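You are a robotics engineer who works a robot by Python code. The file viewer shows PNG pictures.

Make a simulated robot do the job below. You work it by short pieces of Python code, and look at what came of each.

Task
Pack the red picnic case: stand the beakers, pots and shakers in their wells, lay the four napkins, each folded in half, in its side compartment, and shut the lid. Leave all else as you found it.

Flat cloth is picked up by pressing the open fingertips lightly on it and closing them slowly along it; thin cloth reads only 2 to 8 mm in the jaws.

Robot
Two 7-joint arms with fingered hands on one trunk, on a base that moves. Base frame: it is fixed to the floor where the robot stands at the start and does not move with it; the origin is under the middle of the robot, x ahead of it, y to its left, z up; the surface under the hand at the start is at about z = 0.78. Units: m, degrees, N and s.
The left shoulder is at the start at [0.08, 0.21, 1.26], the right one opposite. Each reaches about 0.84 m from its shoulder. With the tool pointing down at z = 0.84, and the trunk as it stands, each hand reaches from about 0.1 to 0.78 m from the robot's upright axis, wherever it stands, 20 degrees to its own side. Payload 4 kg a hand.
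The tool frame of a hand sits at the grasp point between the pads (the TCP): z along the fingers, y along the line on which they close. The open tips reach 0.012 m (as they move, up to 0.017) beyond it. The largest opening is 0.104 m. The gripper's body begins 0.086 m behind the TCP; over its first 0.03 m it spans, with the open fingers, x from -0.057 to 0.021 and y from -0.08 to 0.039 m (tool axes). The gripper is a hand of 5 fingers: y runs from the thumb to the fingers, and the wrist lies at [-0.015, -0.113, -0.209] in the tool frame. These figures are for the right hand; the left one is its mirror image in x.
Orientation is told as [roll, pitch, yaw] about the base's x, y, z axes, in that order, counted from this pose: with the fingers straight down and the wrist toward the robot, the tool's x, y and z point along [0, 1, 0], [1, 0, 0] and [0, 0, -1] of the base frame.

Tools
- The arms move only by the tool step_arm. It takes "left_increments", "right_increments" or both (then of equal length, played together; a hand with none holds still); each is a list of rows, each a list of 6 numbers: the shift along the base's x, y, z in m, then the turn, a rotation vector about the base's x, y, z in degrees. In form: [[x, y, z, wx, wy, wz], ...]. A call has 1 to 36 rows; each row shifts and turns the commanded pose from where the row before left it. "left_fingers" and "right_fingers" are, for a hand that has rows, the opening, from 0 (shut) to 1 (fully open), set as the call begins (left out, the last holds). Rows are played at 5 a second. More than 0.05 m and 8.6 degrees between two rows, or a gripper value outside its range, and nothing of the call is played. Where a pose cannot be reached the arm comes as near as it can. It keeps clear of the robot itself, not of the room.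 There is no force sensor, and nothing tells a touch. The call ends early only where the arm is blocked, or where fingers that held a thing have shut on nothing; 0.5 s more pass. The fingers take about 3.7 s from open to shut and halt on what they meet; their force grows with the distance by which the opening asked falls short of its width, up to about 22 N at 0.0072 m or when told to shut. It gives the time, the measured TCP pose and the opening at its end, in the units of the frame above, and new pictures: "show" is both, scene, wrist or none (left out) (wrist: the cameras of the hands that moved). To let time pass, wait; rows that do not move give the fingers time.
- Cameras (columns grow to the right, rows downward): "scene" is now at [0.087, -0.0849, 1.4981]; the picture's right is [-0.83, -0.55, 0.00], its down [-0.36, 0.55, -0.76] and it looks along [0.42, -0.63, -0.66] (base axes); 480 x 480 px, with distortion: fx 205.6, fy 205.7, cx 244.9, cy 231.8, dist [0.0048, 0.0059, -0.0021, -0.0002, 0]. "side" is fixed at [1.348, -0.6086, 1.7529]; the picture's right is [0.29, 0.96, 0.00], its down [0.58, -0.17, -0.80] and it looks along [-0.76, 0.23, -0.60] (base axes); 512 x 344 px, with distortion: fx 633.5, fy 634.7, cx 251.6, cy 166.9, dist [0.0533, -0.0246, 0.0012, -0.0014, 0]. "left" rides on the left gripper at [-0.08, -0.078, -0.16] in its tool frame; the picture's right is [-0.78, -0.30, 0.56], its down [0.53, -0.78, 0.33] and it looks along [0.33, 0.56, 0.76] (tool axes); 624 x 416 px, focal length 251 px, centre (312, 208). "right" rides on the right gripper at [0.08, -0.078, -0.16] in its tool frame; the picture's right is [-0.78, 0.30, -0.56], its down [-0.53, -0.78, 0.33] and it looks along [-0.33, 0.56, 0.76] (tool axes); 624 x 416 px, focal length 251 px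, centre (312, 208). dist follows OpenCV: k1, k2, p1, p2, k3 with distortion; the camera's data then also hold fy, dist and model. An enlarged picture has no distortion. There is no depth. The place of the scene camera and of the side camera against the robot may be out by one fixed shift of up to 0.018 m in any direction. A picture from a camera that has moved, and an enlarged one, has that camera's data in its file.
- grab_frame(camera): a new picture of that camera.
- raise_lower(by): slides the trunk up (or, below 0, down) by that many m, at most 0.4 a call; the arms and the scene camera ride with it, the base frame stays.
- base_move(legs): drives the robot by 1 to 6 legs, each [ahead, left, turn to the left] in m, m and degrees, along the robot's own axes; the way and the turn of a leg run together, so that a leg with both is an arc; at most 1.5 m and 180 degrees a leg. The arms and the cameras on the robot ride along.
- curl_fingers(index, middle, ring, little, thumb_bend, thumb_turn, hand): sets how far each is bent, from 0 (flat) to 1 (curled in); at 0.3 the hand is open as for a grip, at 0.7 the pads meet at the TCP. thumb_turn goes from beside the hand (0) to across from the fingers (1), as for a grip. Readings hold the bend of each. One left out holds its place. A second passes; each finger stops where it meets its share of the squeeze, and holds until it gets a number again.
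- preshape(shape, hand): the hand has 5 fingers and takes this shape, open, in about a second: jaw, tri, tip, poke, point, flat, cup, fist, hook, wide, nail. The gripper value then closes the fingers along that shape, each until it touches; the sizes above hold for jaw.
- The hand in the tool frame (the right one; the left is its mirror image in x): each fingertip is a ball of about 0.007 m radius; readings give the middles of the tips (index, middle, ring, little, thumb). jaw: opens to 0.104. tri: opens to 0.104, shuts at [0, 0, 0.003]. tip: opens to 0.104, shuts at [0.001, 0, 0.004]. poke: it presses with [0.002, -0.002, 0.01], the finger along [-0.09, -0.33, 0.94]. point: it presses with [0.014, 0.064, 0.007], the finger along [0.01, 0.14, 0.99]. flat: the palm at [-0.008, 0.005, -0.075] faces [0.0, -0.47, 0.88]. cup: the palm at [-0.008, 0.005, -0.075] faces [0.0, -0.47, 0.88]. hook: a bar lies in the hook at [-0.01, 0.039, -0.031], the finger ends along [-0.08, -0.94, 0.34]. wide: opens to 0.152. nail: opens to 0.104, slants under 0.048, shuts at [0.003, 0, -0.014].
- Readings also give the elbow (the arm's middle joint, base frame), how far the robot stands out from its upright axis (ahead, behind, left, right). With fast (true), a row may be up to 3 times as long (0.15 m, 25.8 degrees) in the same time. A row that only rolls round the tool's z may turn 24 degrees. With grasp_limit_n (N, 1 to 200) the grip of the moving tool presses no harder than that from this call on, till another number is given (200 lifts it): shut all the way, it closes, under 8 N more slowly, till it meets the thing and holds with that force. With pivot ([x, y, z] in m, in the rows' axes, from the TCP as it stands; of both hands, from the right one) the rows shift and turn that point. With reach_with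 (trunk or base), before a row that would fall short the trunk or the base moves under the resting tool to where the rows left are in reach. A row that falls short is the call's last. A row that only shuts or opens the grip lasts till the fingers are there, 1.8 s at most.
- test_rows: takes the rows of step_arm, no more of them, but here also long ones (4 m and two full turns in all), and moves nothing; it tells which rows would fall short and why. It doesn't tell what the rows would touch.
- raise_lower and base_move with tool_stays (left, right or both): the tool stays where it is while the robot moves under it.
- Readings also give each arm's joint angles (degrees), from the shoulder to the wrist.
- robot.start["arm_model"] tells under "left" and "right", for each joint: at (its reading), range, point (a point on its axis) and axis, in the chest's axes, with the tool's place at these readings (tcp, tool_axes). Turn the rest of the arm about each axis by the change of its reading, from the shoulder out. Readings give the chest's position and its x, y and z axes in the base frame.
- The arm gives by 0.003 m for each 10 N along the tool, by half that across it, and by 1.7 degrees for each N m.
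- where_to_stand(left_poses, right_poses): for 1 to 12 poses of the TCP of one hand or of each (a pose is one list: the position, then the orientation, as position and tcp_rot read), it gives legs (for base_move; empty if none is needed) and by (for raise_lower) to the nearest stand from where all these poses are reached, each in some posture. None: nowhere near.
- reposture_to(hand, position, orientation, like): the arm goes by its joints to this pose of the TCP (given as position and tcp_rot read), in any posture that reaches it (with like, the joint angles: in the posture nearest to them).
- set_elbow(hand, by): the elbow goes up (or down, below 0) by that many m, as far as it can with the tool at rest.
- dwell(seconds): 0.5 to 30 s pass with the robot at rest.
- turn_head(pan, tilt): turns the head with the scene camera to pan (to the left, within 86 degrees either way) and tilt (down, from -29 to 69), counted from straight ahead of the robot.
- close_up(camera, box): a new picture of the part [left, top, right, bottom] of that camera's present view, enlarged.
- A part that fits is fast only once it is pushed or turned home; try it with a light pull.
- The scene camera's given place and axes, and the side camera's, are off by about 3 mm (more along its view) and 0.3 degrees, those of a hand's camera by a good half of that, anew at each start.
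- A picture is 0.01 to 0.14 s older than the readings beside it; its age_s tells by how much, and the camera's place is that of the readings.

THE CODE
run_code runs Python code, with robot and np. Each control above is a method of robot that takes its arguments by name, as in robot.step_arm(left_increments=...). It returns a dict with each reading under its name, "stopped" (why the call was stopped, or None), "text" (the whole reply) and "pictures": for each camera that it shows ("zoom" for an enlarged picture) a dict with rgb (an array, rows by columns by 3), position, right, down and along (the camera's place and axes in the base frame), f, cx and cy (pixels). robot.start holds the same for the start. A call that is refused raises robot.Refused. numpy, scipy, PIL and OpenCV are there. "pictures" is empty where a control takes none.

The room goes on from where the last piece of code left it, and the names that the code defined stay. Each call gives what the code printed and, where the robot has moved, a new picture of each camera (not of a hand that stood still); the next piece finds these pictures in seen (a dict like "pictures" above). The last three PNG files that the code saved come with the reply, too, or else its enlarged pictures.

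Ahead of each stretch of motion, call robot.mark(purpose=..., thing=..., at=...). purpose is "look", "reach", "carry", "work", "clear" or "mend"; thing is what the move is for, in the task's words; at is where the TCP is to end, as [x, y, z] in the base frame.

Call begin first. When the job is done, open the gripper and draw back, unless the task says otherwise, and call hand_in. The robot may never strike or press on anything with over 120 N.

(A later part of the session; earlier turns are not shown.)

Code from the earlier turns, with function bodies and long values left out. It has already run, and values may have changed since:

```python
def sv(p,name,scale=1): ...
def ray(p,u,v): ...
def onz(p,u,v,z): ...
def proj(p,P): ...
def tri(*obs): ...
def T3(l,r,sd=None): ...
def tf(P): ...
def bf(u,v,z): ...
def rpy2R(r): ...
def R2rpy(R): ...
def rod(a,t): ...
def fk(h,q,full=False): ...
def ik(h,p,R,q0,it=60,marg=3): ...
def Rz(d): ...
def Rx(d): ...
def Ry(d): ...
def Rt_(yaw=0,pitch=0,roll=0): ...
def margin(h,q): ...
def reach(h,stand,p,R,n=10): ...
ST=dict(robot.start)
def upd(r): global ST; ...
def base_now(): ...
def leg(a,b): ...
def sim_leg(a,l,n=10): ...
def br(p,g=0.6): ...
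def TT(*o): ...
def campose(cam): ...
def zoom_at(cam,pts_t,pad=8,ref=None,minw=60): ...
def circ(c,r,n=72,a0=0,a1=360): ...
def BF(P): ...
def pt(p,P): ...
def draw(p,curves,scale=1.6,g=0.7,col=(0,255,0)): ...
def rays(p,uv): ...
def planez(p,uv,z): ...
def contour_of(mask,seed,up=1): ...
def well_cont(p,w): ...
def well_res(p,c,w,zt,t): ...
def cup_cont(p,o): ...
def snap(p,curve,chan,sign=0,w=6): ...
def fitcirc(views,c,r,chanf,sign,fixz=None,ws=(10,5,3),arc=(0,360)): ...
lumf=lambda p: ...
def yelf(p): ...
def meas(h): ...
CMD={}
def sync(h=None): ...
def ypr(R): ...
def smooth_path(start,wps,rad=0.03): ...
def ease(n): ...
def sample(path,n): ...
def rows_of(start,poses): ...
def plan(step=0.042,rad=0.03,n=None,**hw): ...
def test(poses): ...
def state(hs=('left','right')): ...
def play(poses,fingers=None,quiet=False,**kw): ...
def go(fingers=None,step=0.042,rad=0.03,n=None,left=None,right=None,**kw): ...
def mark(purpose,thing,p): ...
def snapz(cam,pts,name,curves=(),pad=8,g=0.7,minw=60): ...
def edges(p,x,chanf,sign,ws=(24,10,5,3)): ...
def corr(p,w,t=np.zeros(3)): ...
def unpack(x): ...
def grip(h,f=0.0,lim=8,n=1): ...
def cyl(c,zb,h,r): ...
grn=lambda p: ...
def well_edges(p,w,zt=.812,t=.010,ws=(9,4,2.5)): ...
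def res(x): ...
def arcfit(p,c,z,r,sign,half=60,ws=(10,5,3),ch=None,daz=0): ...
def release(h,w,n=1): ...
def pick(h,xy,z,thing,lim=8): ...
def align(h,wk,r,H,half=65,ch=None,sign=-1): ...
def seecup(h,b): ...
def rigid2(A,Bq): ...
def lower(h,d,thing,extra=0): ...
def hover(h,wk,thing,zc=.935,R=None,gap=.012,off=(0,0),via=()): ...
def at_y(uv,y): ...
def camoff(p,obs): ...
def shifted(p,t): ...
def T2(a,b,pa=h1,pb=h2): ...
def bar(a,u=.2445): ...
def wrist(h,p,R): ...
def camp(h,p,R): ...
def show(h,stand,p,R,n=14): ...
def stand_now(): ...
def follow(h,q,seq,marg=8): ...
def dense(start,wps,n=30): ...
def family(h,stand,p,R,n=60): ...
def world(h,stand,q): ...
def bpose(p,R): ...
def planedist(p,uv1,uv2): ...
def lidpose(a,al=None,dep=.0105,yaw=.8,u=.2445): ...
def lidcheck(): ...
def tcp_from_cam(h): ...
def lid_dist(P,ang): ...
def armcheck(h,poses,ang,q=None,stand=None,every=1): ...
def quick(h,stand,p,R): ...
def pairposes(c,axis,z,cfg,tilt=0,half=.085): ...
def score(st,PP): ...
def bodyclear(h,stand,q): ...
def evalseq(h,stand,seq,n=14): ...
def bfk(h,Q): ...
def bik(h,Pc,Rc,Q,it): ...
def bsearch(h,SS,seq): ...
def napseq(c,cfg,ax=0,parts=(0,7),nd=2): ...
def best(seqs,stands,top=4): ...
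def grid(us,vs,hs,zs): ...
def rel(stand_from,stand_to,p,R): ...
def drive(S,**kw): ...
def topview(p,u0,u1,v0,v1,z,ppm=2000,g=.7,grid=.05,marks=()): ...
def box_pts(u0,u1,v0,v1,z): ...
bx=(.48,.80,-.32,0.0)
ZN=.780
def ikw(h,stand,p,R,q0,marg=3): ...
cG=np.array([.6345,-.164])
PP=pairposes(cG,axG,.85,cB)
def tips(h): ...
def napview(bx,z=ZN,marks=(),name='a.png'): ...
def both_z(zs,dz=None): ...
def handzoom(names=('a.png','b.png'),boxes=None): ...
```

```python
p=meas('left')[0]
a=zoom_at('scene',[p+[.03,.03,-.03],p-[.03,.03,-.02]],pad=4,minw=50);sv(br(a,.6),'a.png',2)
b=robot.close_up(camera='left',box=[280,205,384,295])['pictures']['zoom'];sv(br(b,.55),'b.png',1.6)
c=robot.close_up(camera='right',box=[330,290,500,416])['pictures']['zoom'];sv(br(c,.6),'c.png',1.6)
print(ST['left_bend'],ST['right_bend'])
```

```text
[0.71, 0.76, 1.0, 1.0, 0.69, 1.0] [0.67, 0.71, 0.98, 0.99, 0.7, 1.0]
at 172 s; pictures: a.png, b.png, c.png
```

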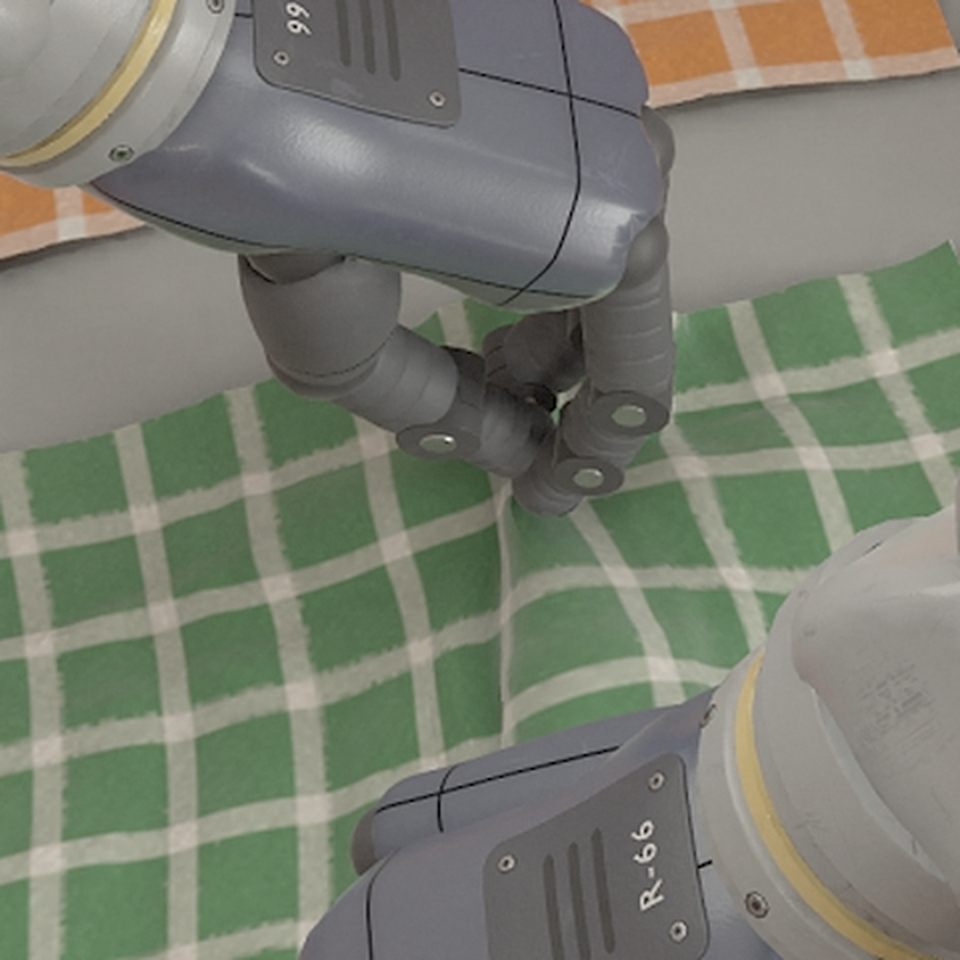

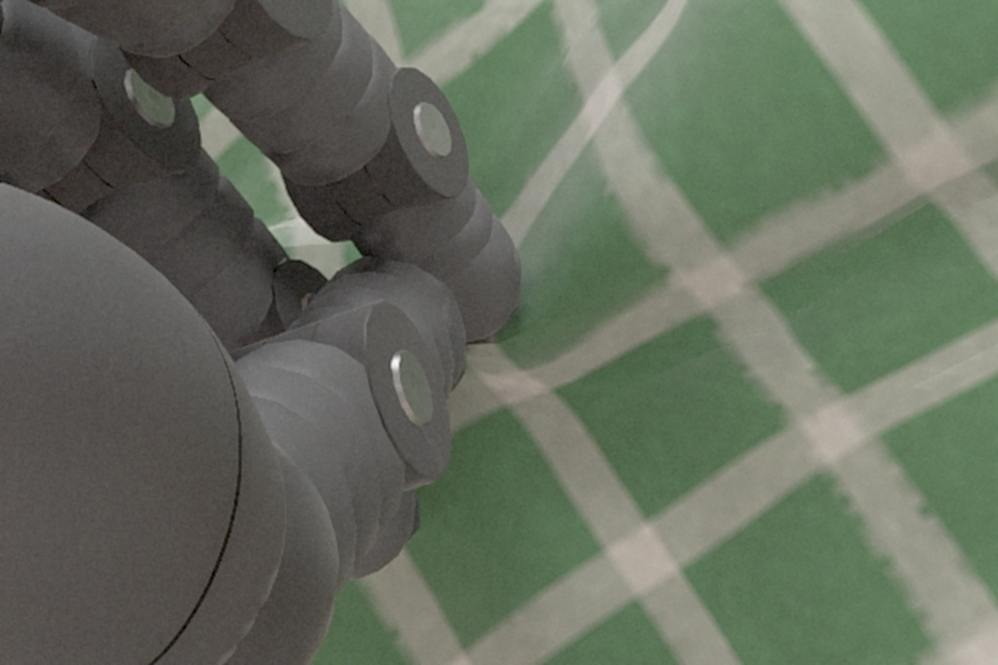

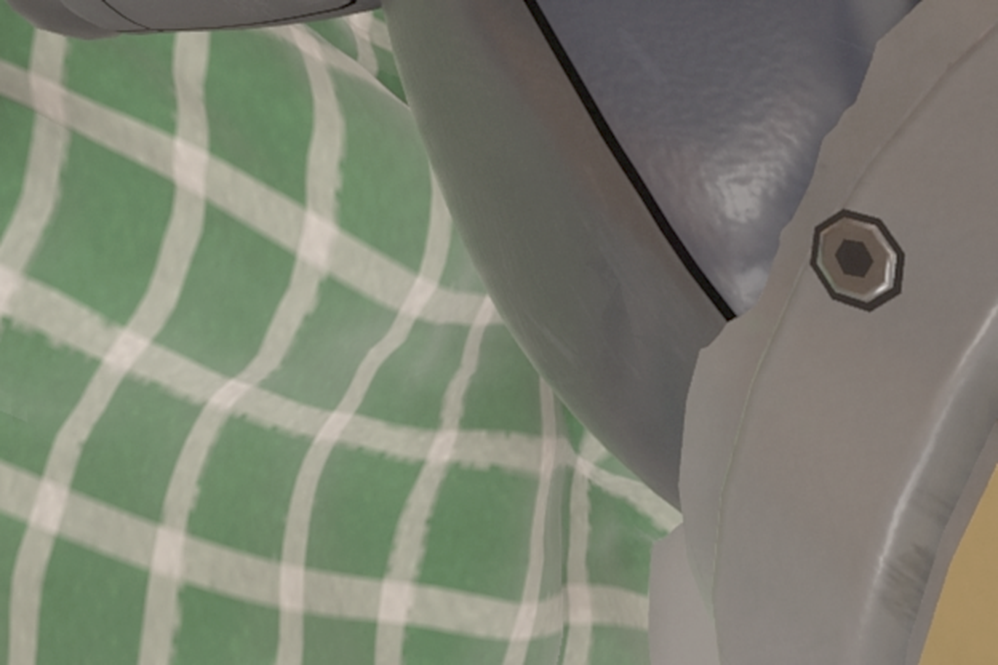

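```python
mark('mend','green napkin',(.642,-.079,.791))
upd(robot.preshape(shape='jaw',hand='right'))
Rr=PP['right'][1];pr=np.array([.6425,-.0785])
play({'right':[(np.array([*pr,z]),Rr) for z in (.806,.806,.805,.804,.802,.80,.798,.796,.794,.7925,.7915)]},fingers={'right':.064/.104})
def tips5(h):
    p,R=meas(h);return p+np.array(ST[h+'_fingertips'])@R.T
print(tips5('right'))
bxr=(.54,.74,-.16,0.0)
V0=campose('right');sv(topview(V0,*bxr,ZN,ppm=4000,grid=.025,marks=tips5('right')[[0,1,2,4]]),'b.png');handzoom()
```

```text
["right joints allow a turn about the tool's z of: [60.0, -150.0]"]
right [ 0.643  -0.0796  0.7918] [85.1 -0.2 -0.3] w 0.0638 err [ 0.0005 -0.0011  0.0003] q [28.8, 21.6, -71.9, 83.7, 51.5, -69.0, -58.9] elb [0.36 0.17 0.98]
[[ 0.6819 -0.0777  0.7881]
 [ 0.6808 -0.0937  0.7886]
 [ 0.6803 -0.1092  0.7926]
 [ 0.6809 -0.126   0.8053]
 [ 0.6031 -0.0765  0.7891]]
at 176 s; pictures: scene, right, side, b.png, a.png
```

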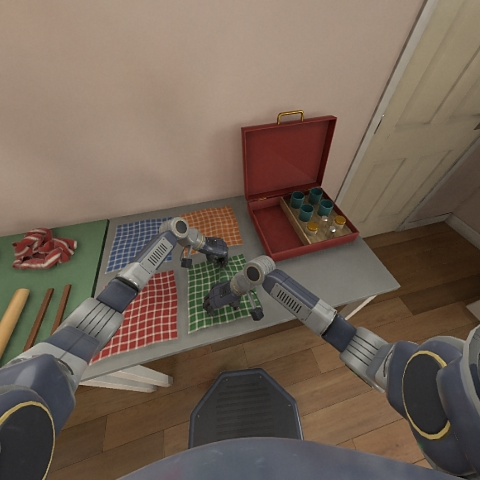

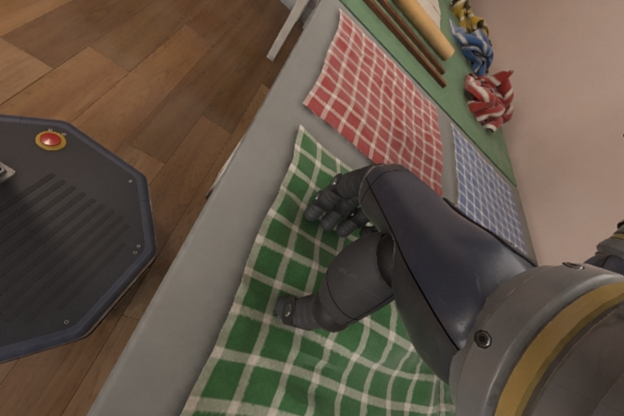

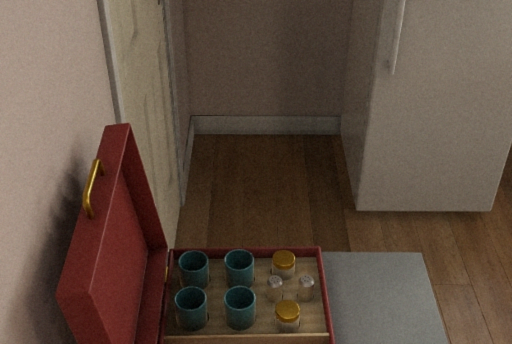

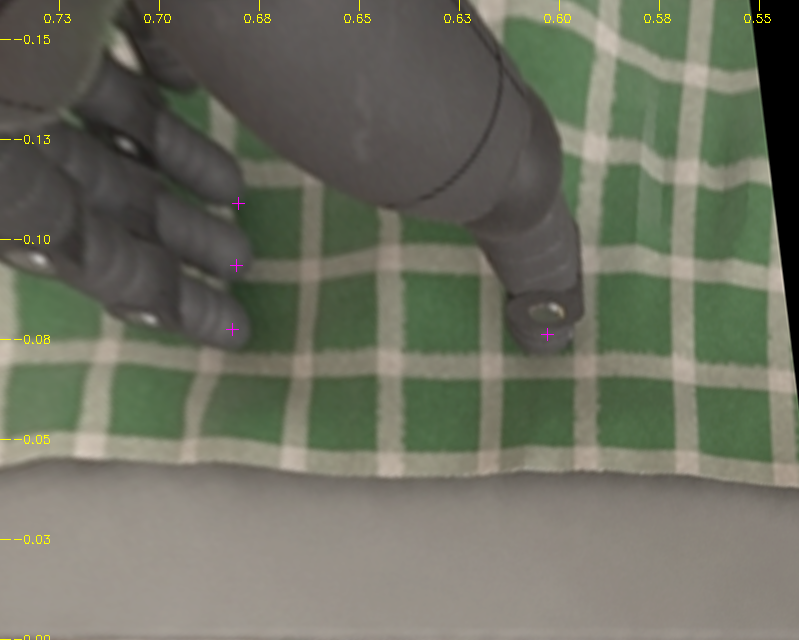

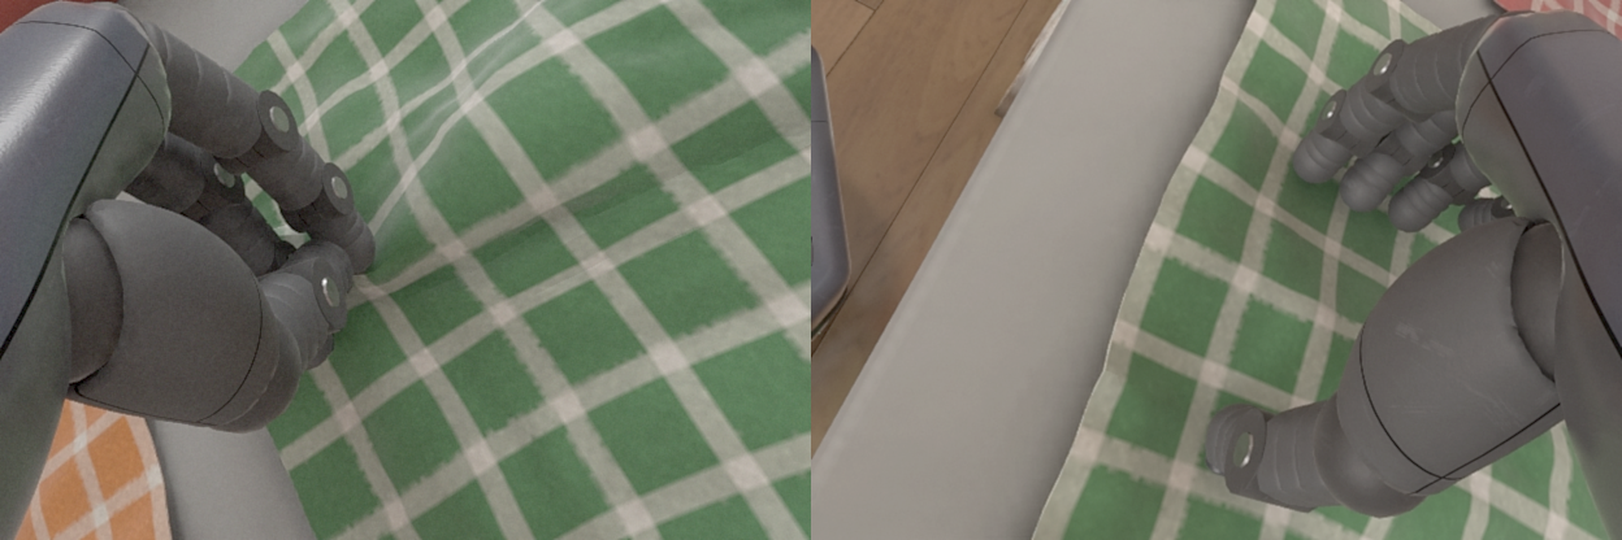

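```python
play({'right':[CMD['right']]},fingers={'right':.03/.104},grasp_limit_n=6)
print(ST['time_s'],tips5('right'))
V1=campose('right');sv(topview(V1,*bxr,ZN,ppm=4000,grid=.025,marks=tips5('right')[[0,1,2,4]]),'b.png');handzoom()
```

```text
["right joints allow a turn about the tool's z of: [60.0, -150.0]"]
right [ 0.6418 -0.0796  0.7919] [85.1 -0.2 -0.4] w 0.0385 err [-0.0007 -0.0011  0.0004] q [29.0, 21.6, -71.9, 83.8, 51.4, -69.1, -59.0] elb [0.36 0.17 0.98]
177.0 [[ 0.664  -0.0757  0.7881]
 [ 0.6665 -0.0931  0.7882]
 [ 0.6611 -0.1087  0.7923]
 [ 0.6624 -0.1246  0.8046]
 [ 0.616  -0.0777  0.7888]]
at 178 s; pictures: scene, right, side, b.png, a.png
```

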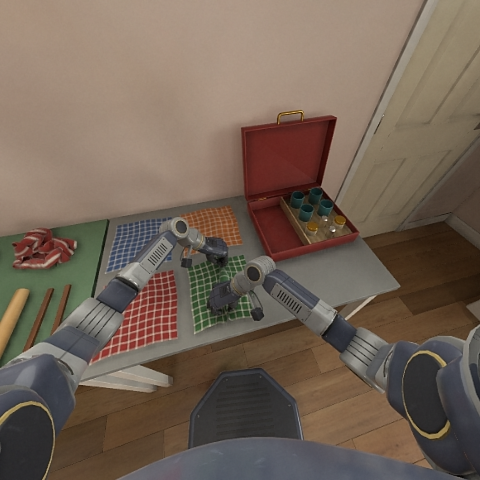

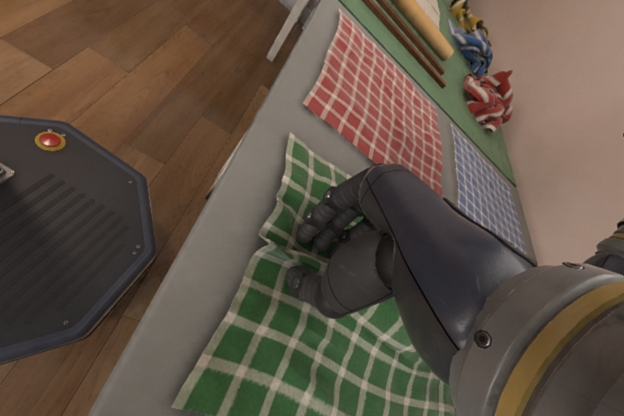

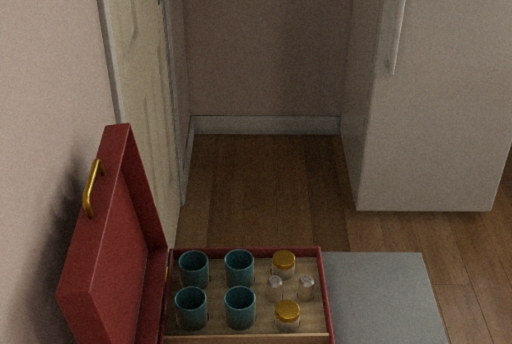

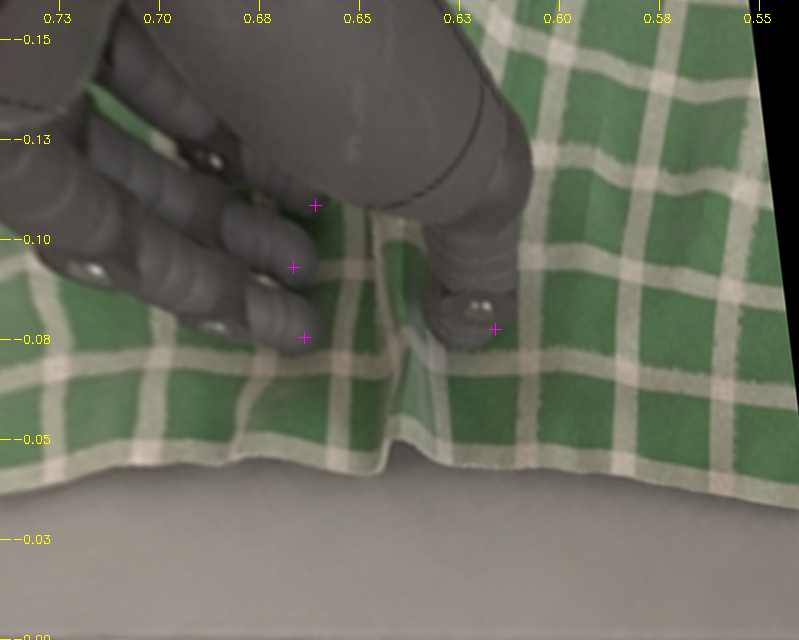

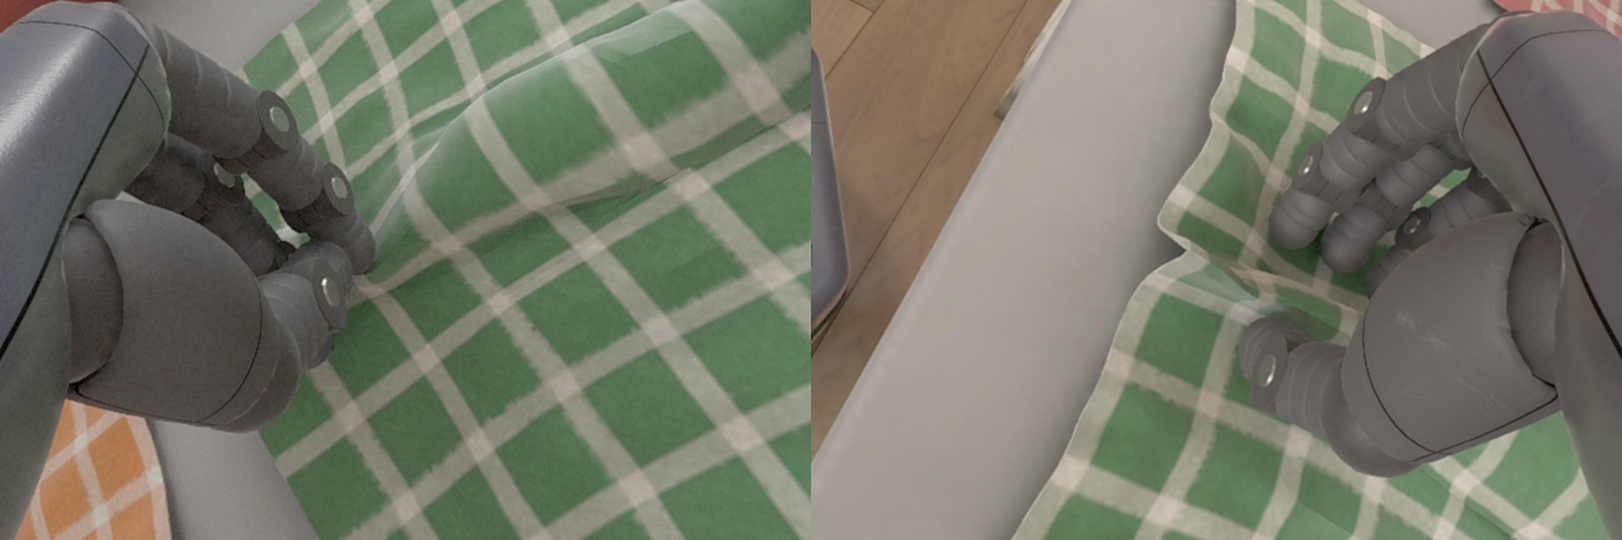

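```python
play({'right':[CMD['right']]},fingers={'right':0},grasp_limit_n=6)
print(ST['time_s'],ST['right_fingertips'])
V1=campose('right');sv(topview(V1,*bxr,ZN,ppm=4000,grid=.025,marks=tips5('right')[[0,1,2,4]]),'b.png');handzoom()
snapz('scene',box_pts(*bx,ZN),'c.png')
```

```text
["right joints allow a turn about the tool's z of: [60.0, -150.0]"]
right [ 0.6431 -0.0792  0.7916] [85.1 -0.4 -0.3] w 0.0177 err [ 0.0006 -0.0007  0.0001] q [29.0, 21.5, -71.9, 83.8, 51.5, -68.9, -59.2] elb [0.36 0.17 0.98]
178.6 [[0.0061, 0.0108, 0.0028], [-0.0108, 0.0149, 0.0043], [-0.0269, 0.0111, -0.0002], [-0.0415, 0.0126, -0.0119], [-0.0002, -0.0133, 0.0024]]
at 179 s; pictures: scene, right, side, b.png, a.png, c.png
```

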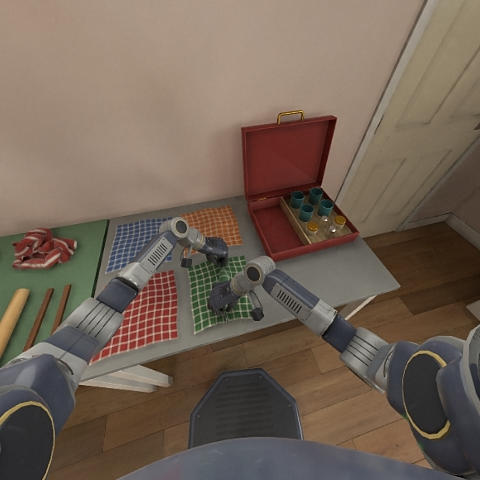

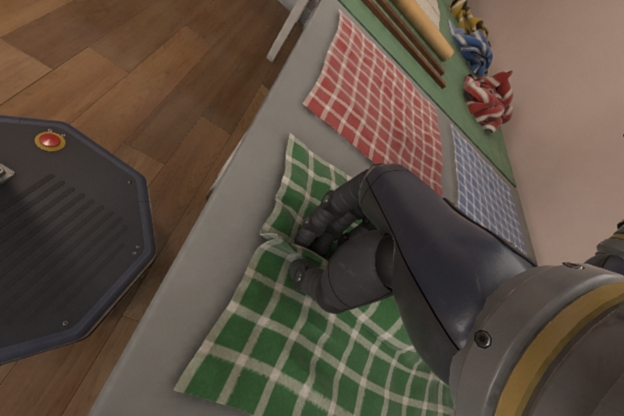

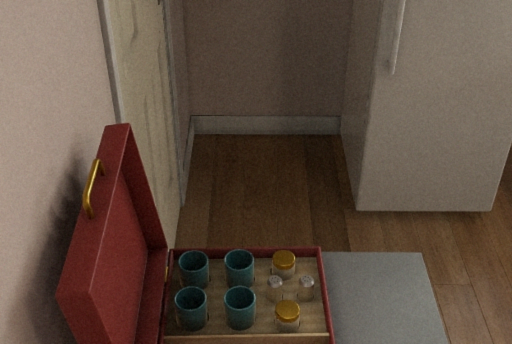

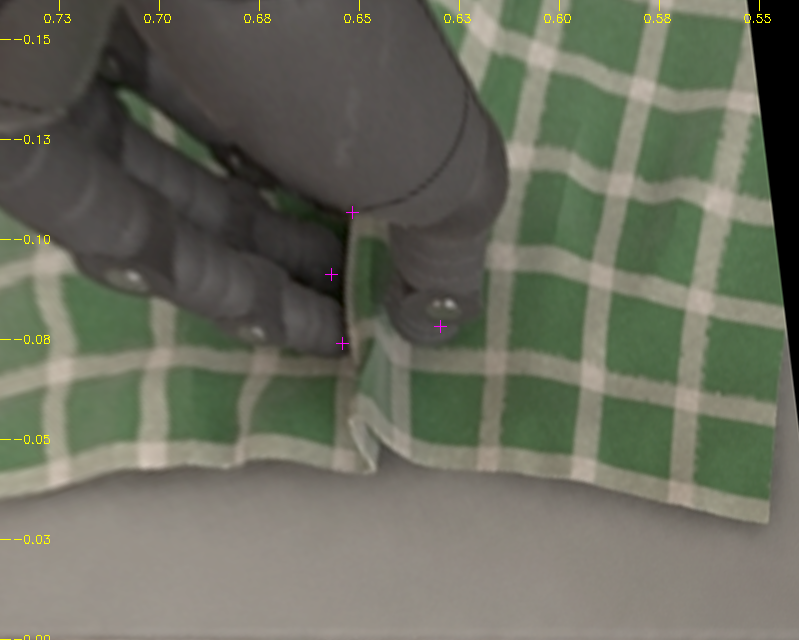

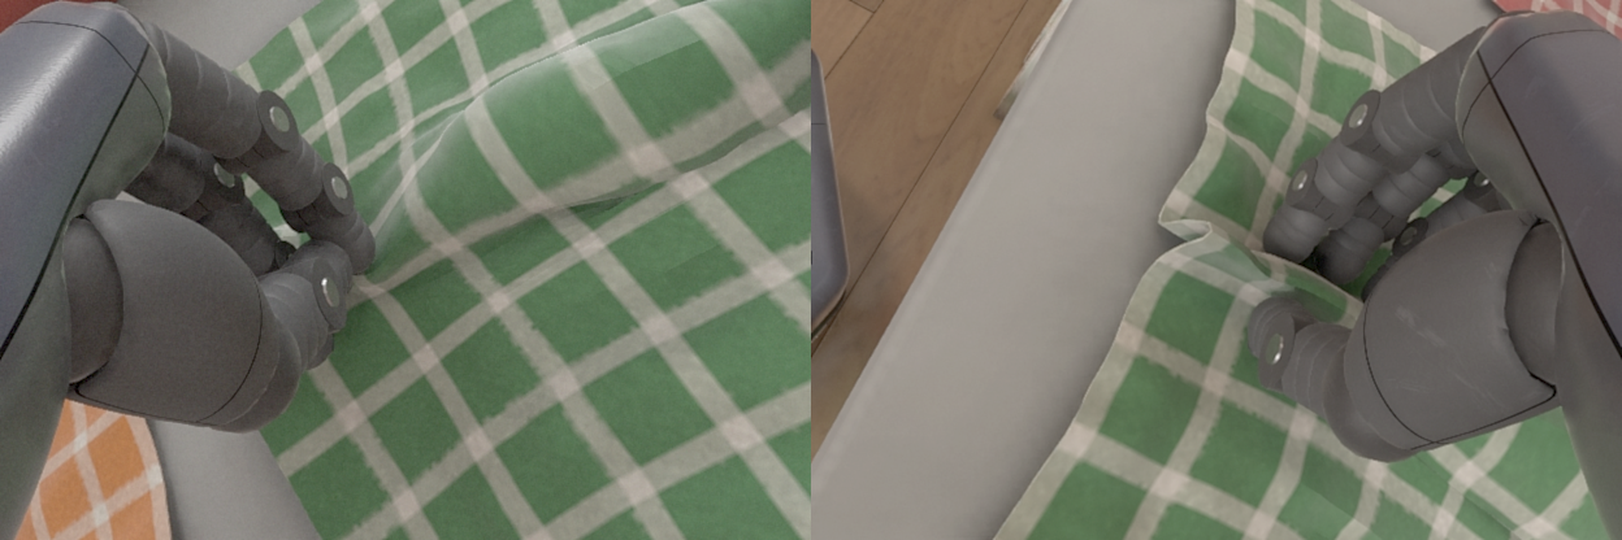

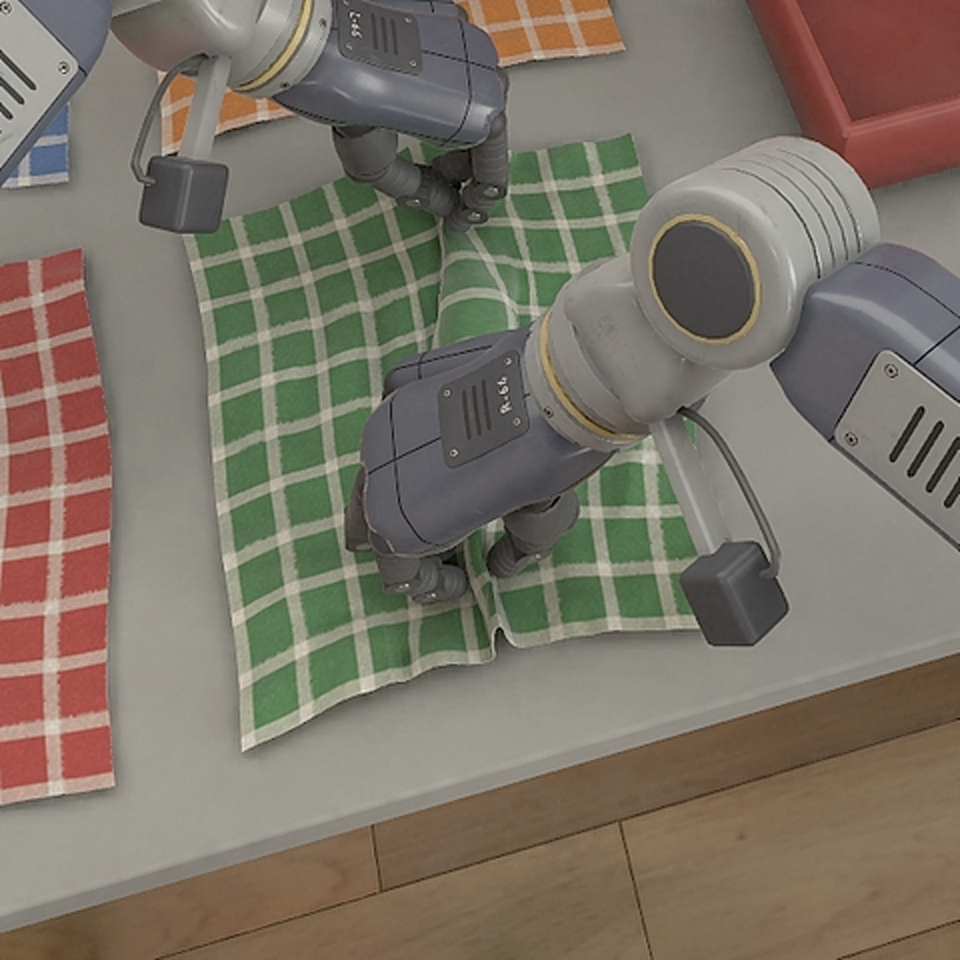

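```python
play({'right':[CMD['right']]*2},fingers={'right':0},grasp_limit_n=14)
print(ST['time_s'],ST['right_fingertips'])
V1=campose('right');sv(topview(V1,*bxr,ZN,ppm=4000,grid=.025,marks=tips5('right')[[0,1,2,4]]),'b.png');handzoom()
```

```text
["right joints allow a turn about the tool's z of: [60.0, -150.0]"]
right [ 0.6423 -0.0791  0.7912] [85.1 -0.3 -0.3] w 0.009 err [-0.0002 -0.0006 -0.0003] q [29.1, 21.4, -71.9, 83.7, 51.5, -69.0, -59.2] elb [0.36 0.17 0.98]
179.6 [[0.0064, 0.0084, 0.0033], [-0.0112, 0.0097, 0.0033], [-0.0268, 0.0059, -0.0002], [-0.0428, 0.0078, -0.012], [0.0018, -0.0065, -0.0003]]
at 180 s; pictures: scene, right, side, b.png, a.png
```

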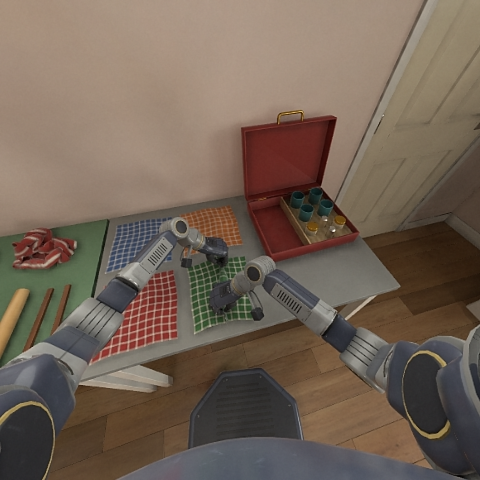

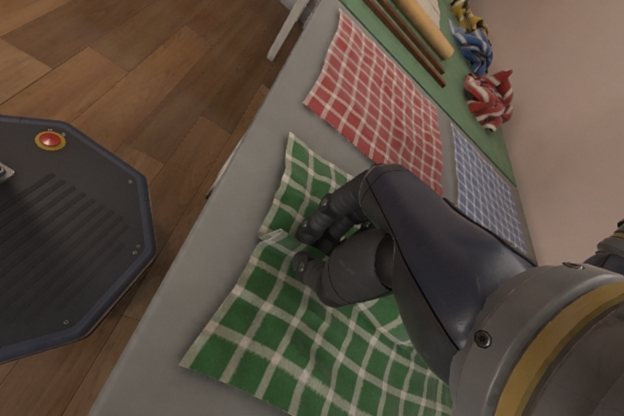

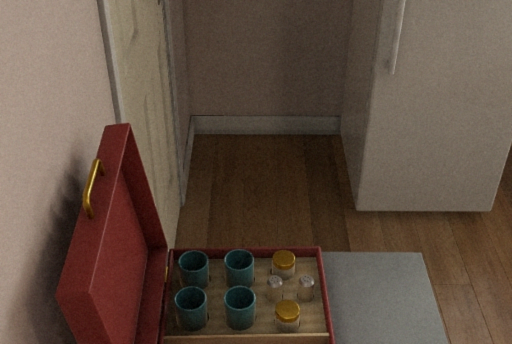

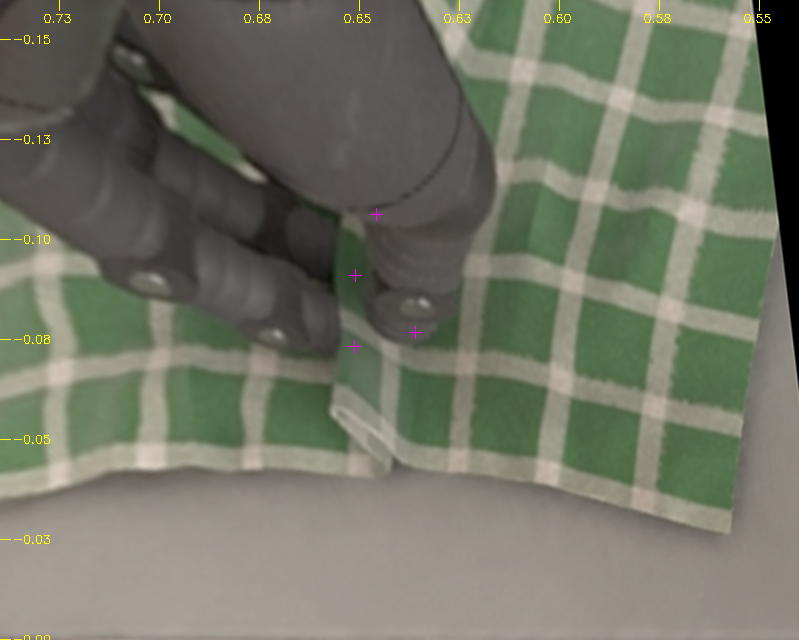

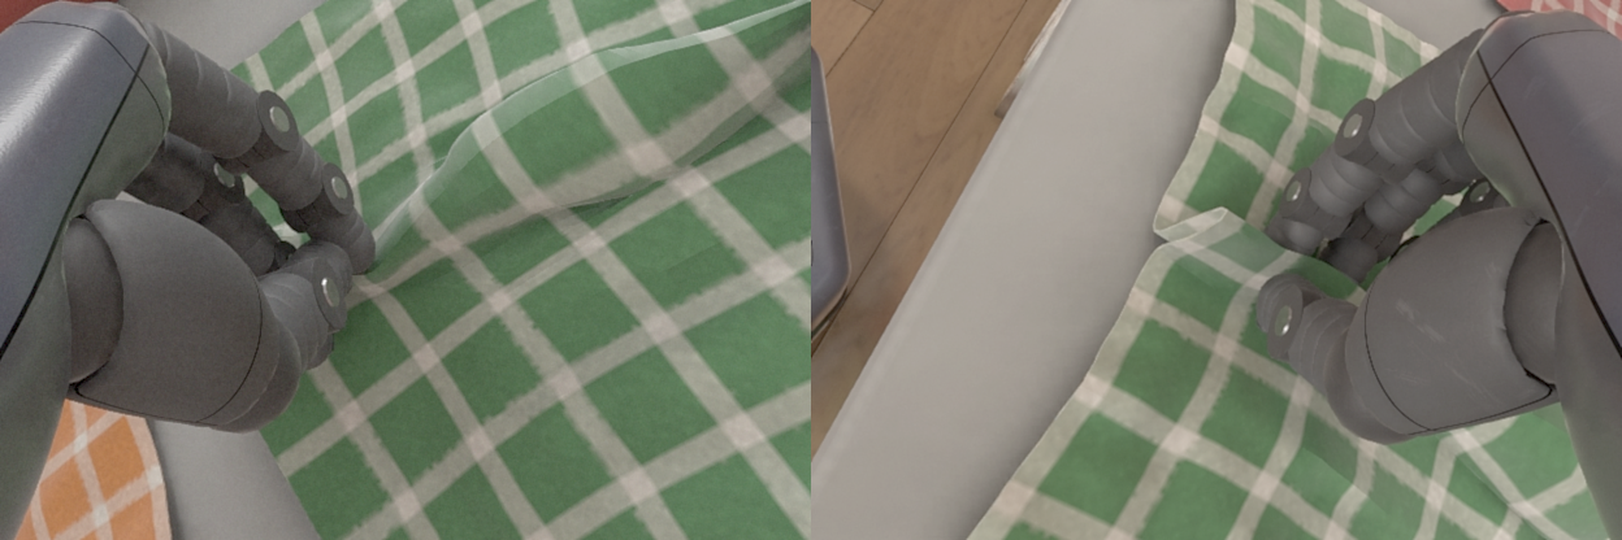

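```python
mark('mend','green napkin',(.632,-.247,.791))
upd(robot.preshape(shape='jaw',hand='left'))
napview(bx,name='b.png');snapz('scene',box_pts(*bx,ZN),'c.png');handzoom()
```

```text
at 185 s; pictures: scene, right, left, side, b.png, c.png, a.png
```

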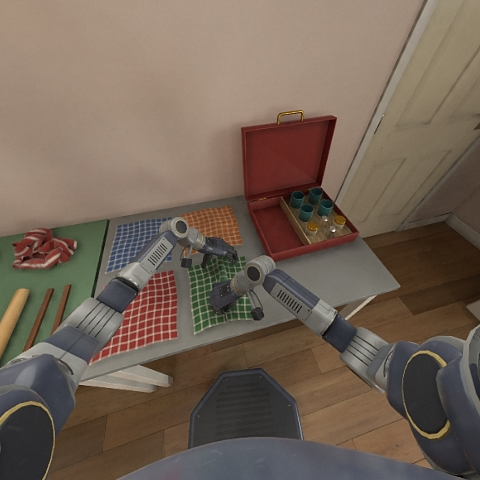

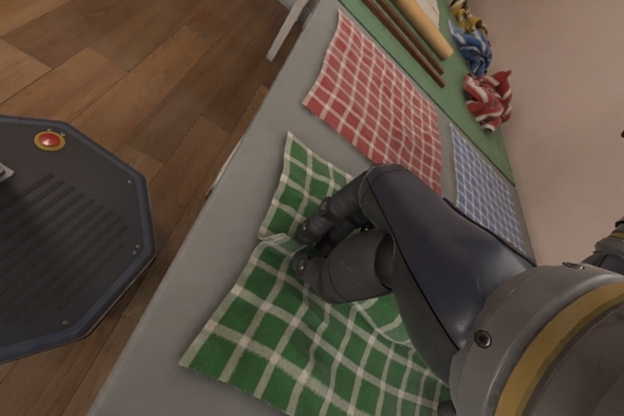

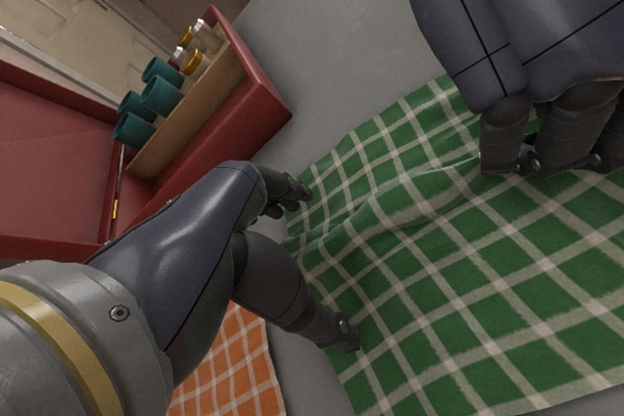

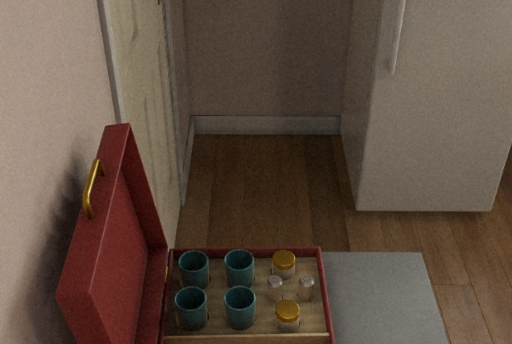

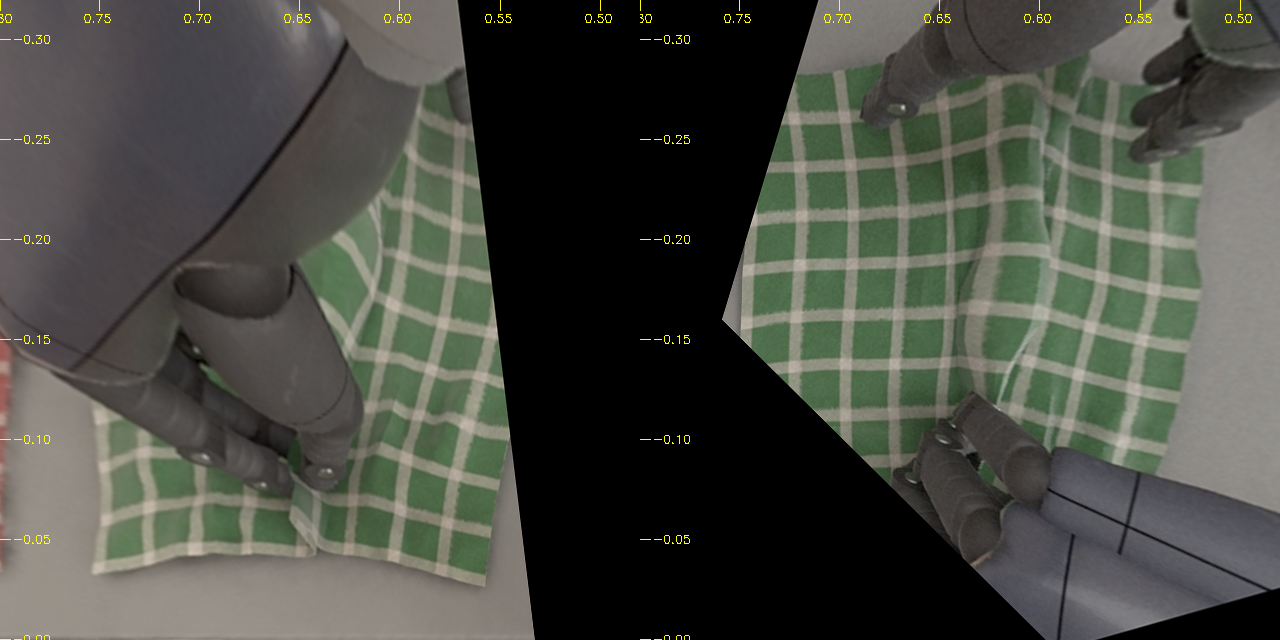

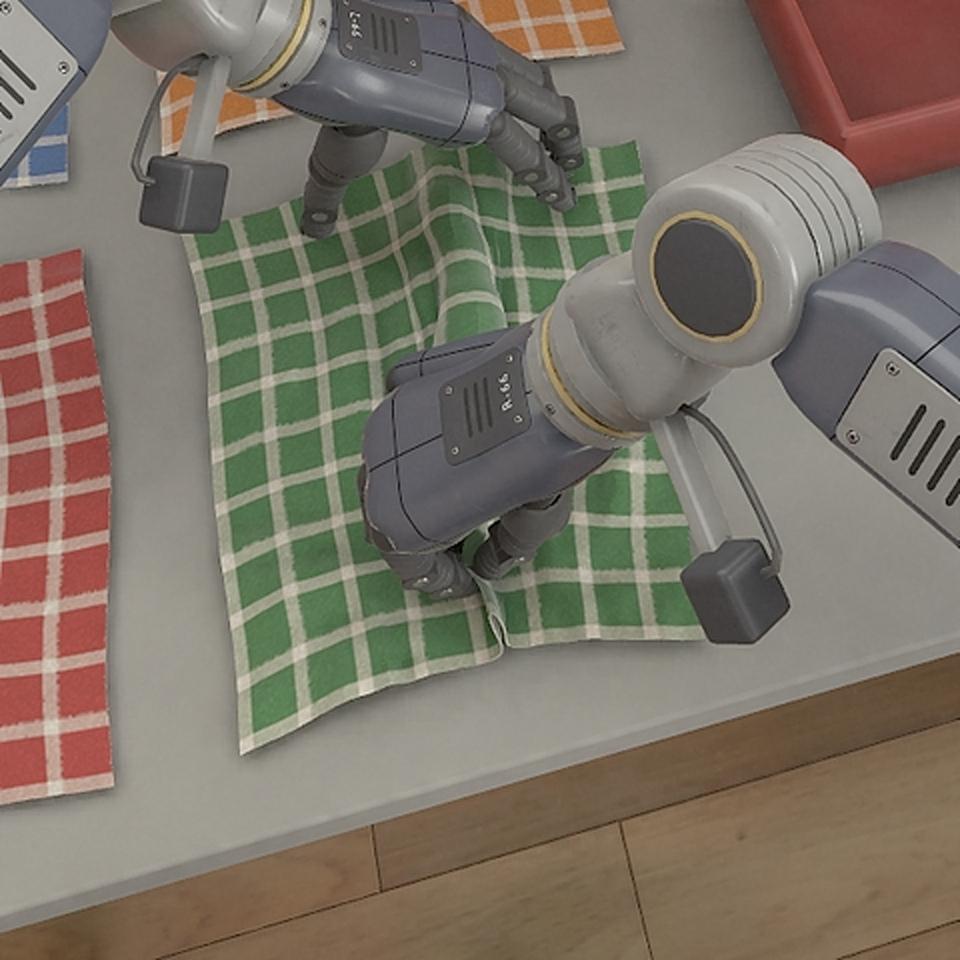

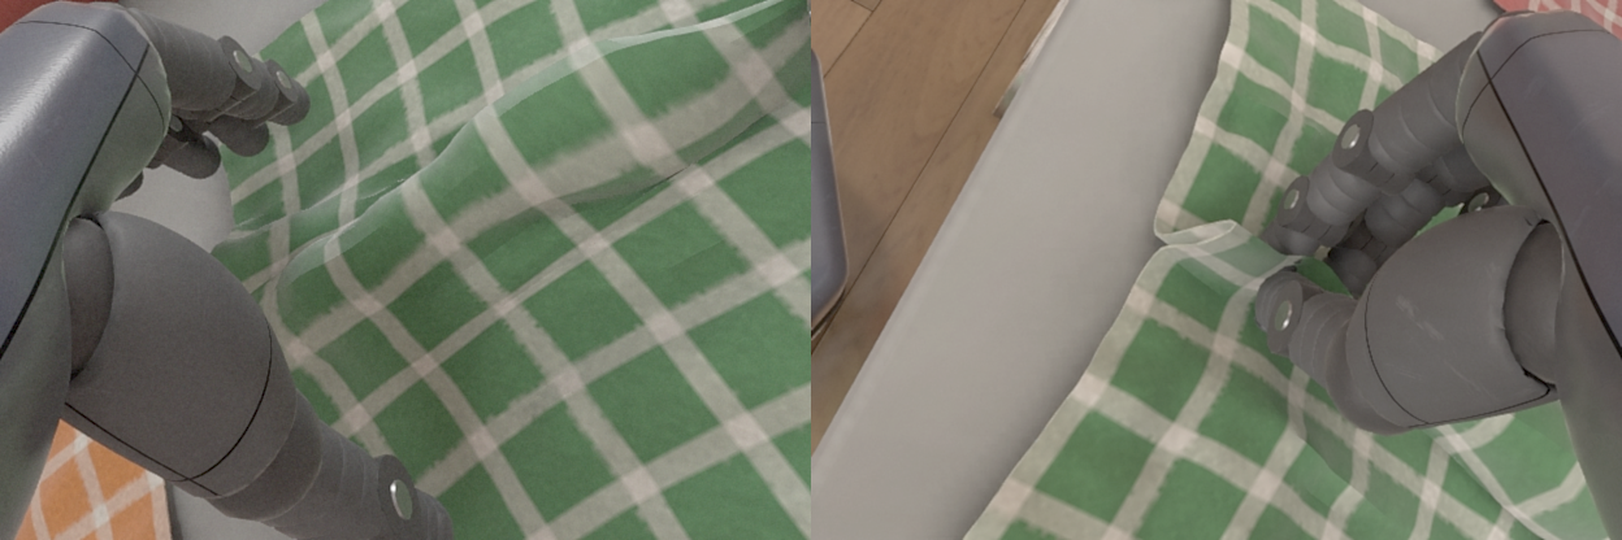

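```python
Rl=PP['left'][1];pl_=np.array([.636,-.243]);c=CMD['left'][0][:2].copy()
zs=(.806,.806,.804,.80,.796,.7925,.7903)
play({'left':[(np.array([*(c+(pl_-c)*min(1,(i+1)/3)),z]),Rl) for i,z in enumerate(zs)]},fingers={'left':.074/.104})
print(tips5('left'))
play({'left':[CMD['left']]},fingers={'left':0},grasp_limit_n=6)
print(ST['time_s'],ST['left_fingertips'])
napview(bx,name='b.png');snapz('scene',box_pts(*bx,ZN),'c.png');handzoom()
```

```text
["left joints allow a turn about the tool's z of: [50.0, -120.0]"]
left [ 0.6351 -0.2436  0.7918] [-95.   -0.2   0.1] w 0.0745 err [-0.0009 -0.0006  0.0015] q [22.6, 41.8, -58.4, 54.5, 70.8, -67.0, -73.2] elb [ 0.92 -0.02  1.03]
[[ 0.5914 -0.2337  0.7876]
 [ 0.5907 -0.2514  0.7877]
 [ 0.5878 -0.267   0.7915]
 [ 0.5852 -0.2827  0.8056]
 [ 0.681  -0.2479  0.7886]]
["left joints allow a turn about the tool's z of: [50.0, -120.0]"]
left [ 0.6338 -0.2436  0.7918] [-95.   -0.2   0. ] w 0.009 err [-0.0022 -0.0006  0.0015] q [22.5, 41.9, -58.4, 54.5, 70.8, -66.9, -73.1] elb [ 0.91 -0.02  1.03]
193.3 [[-0.0052, 0.0248, 0.0038], [0.0112, 0.0143, 0.0021], [0.028, 0.0139, 0.0005], [0.0412, 0.0159, -0.0122], [-0.0008, 0.0042, 0.001]]
at 194 s; pictures: scene, left, side, b.png, c.png, a.png
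```

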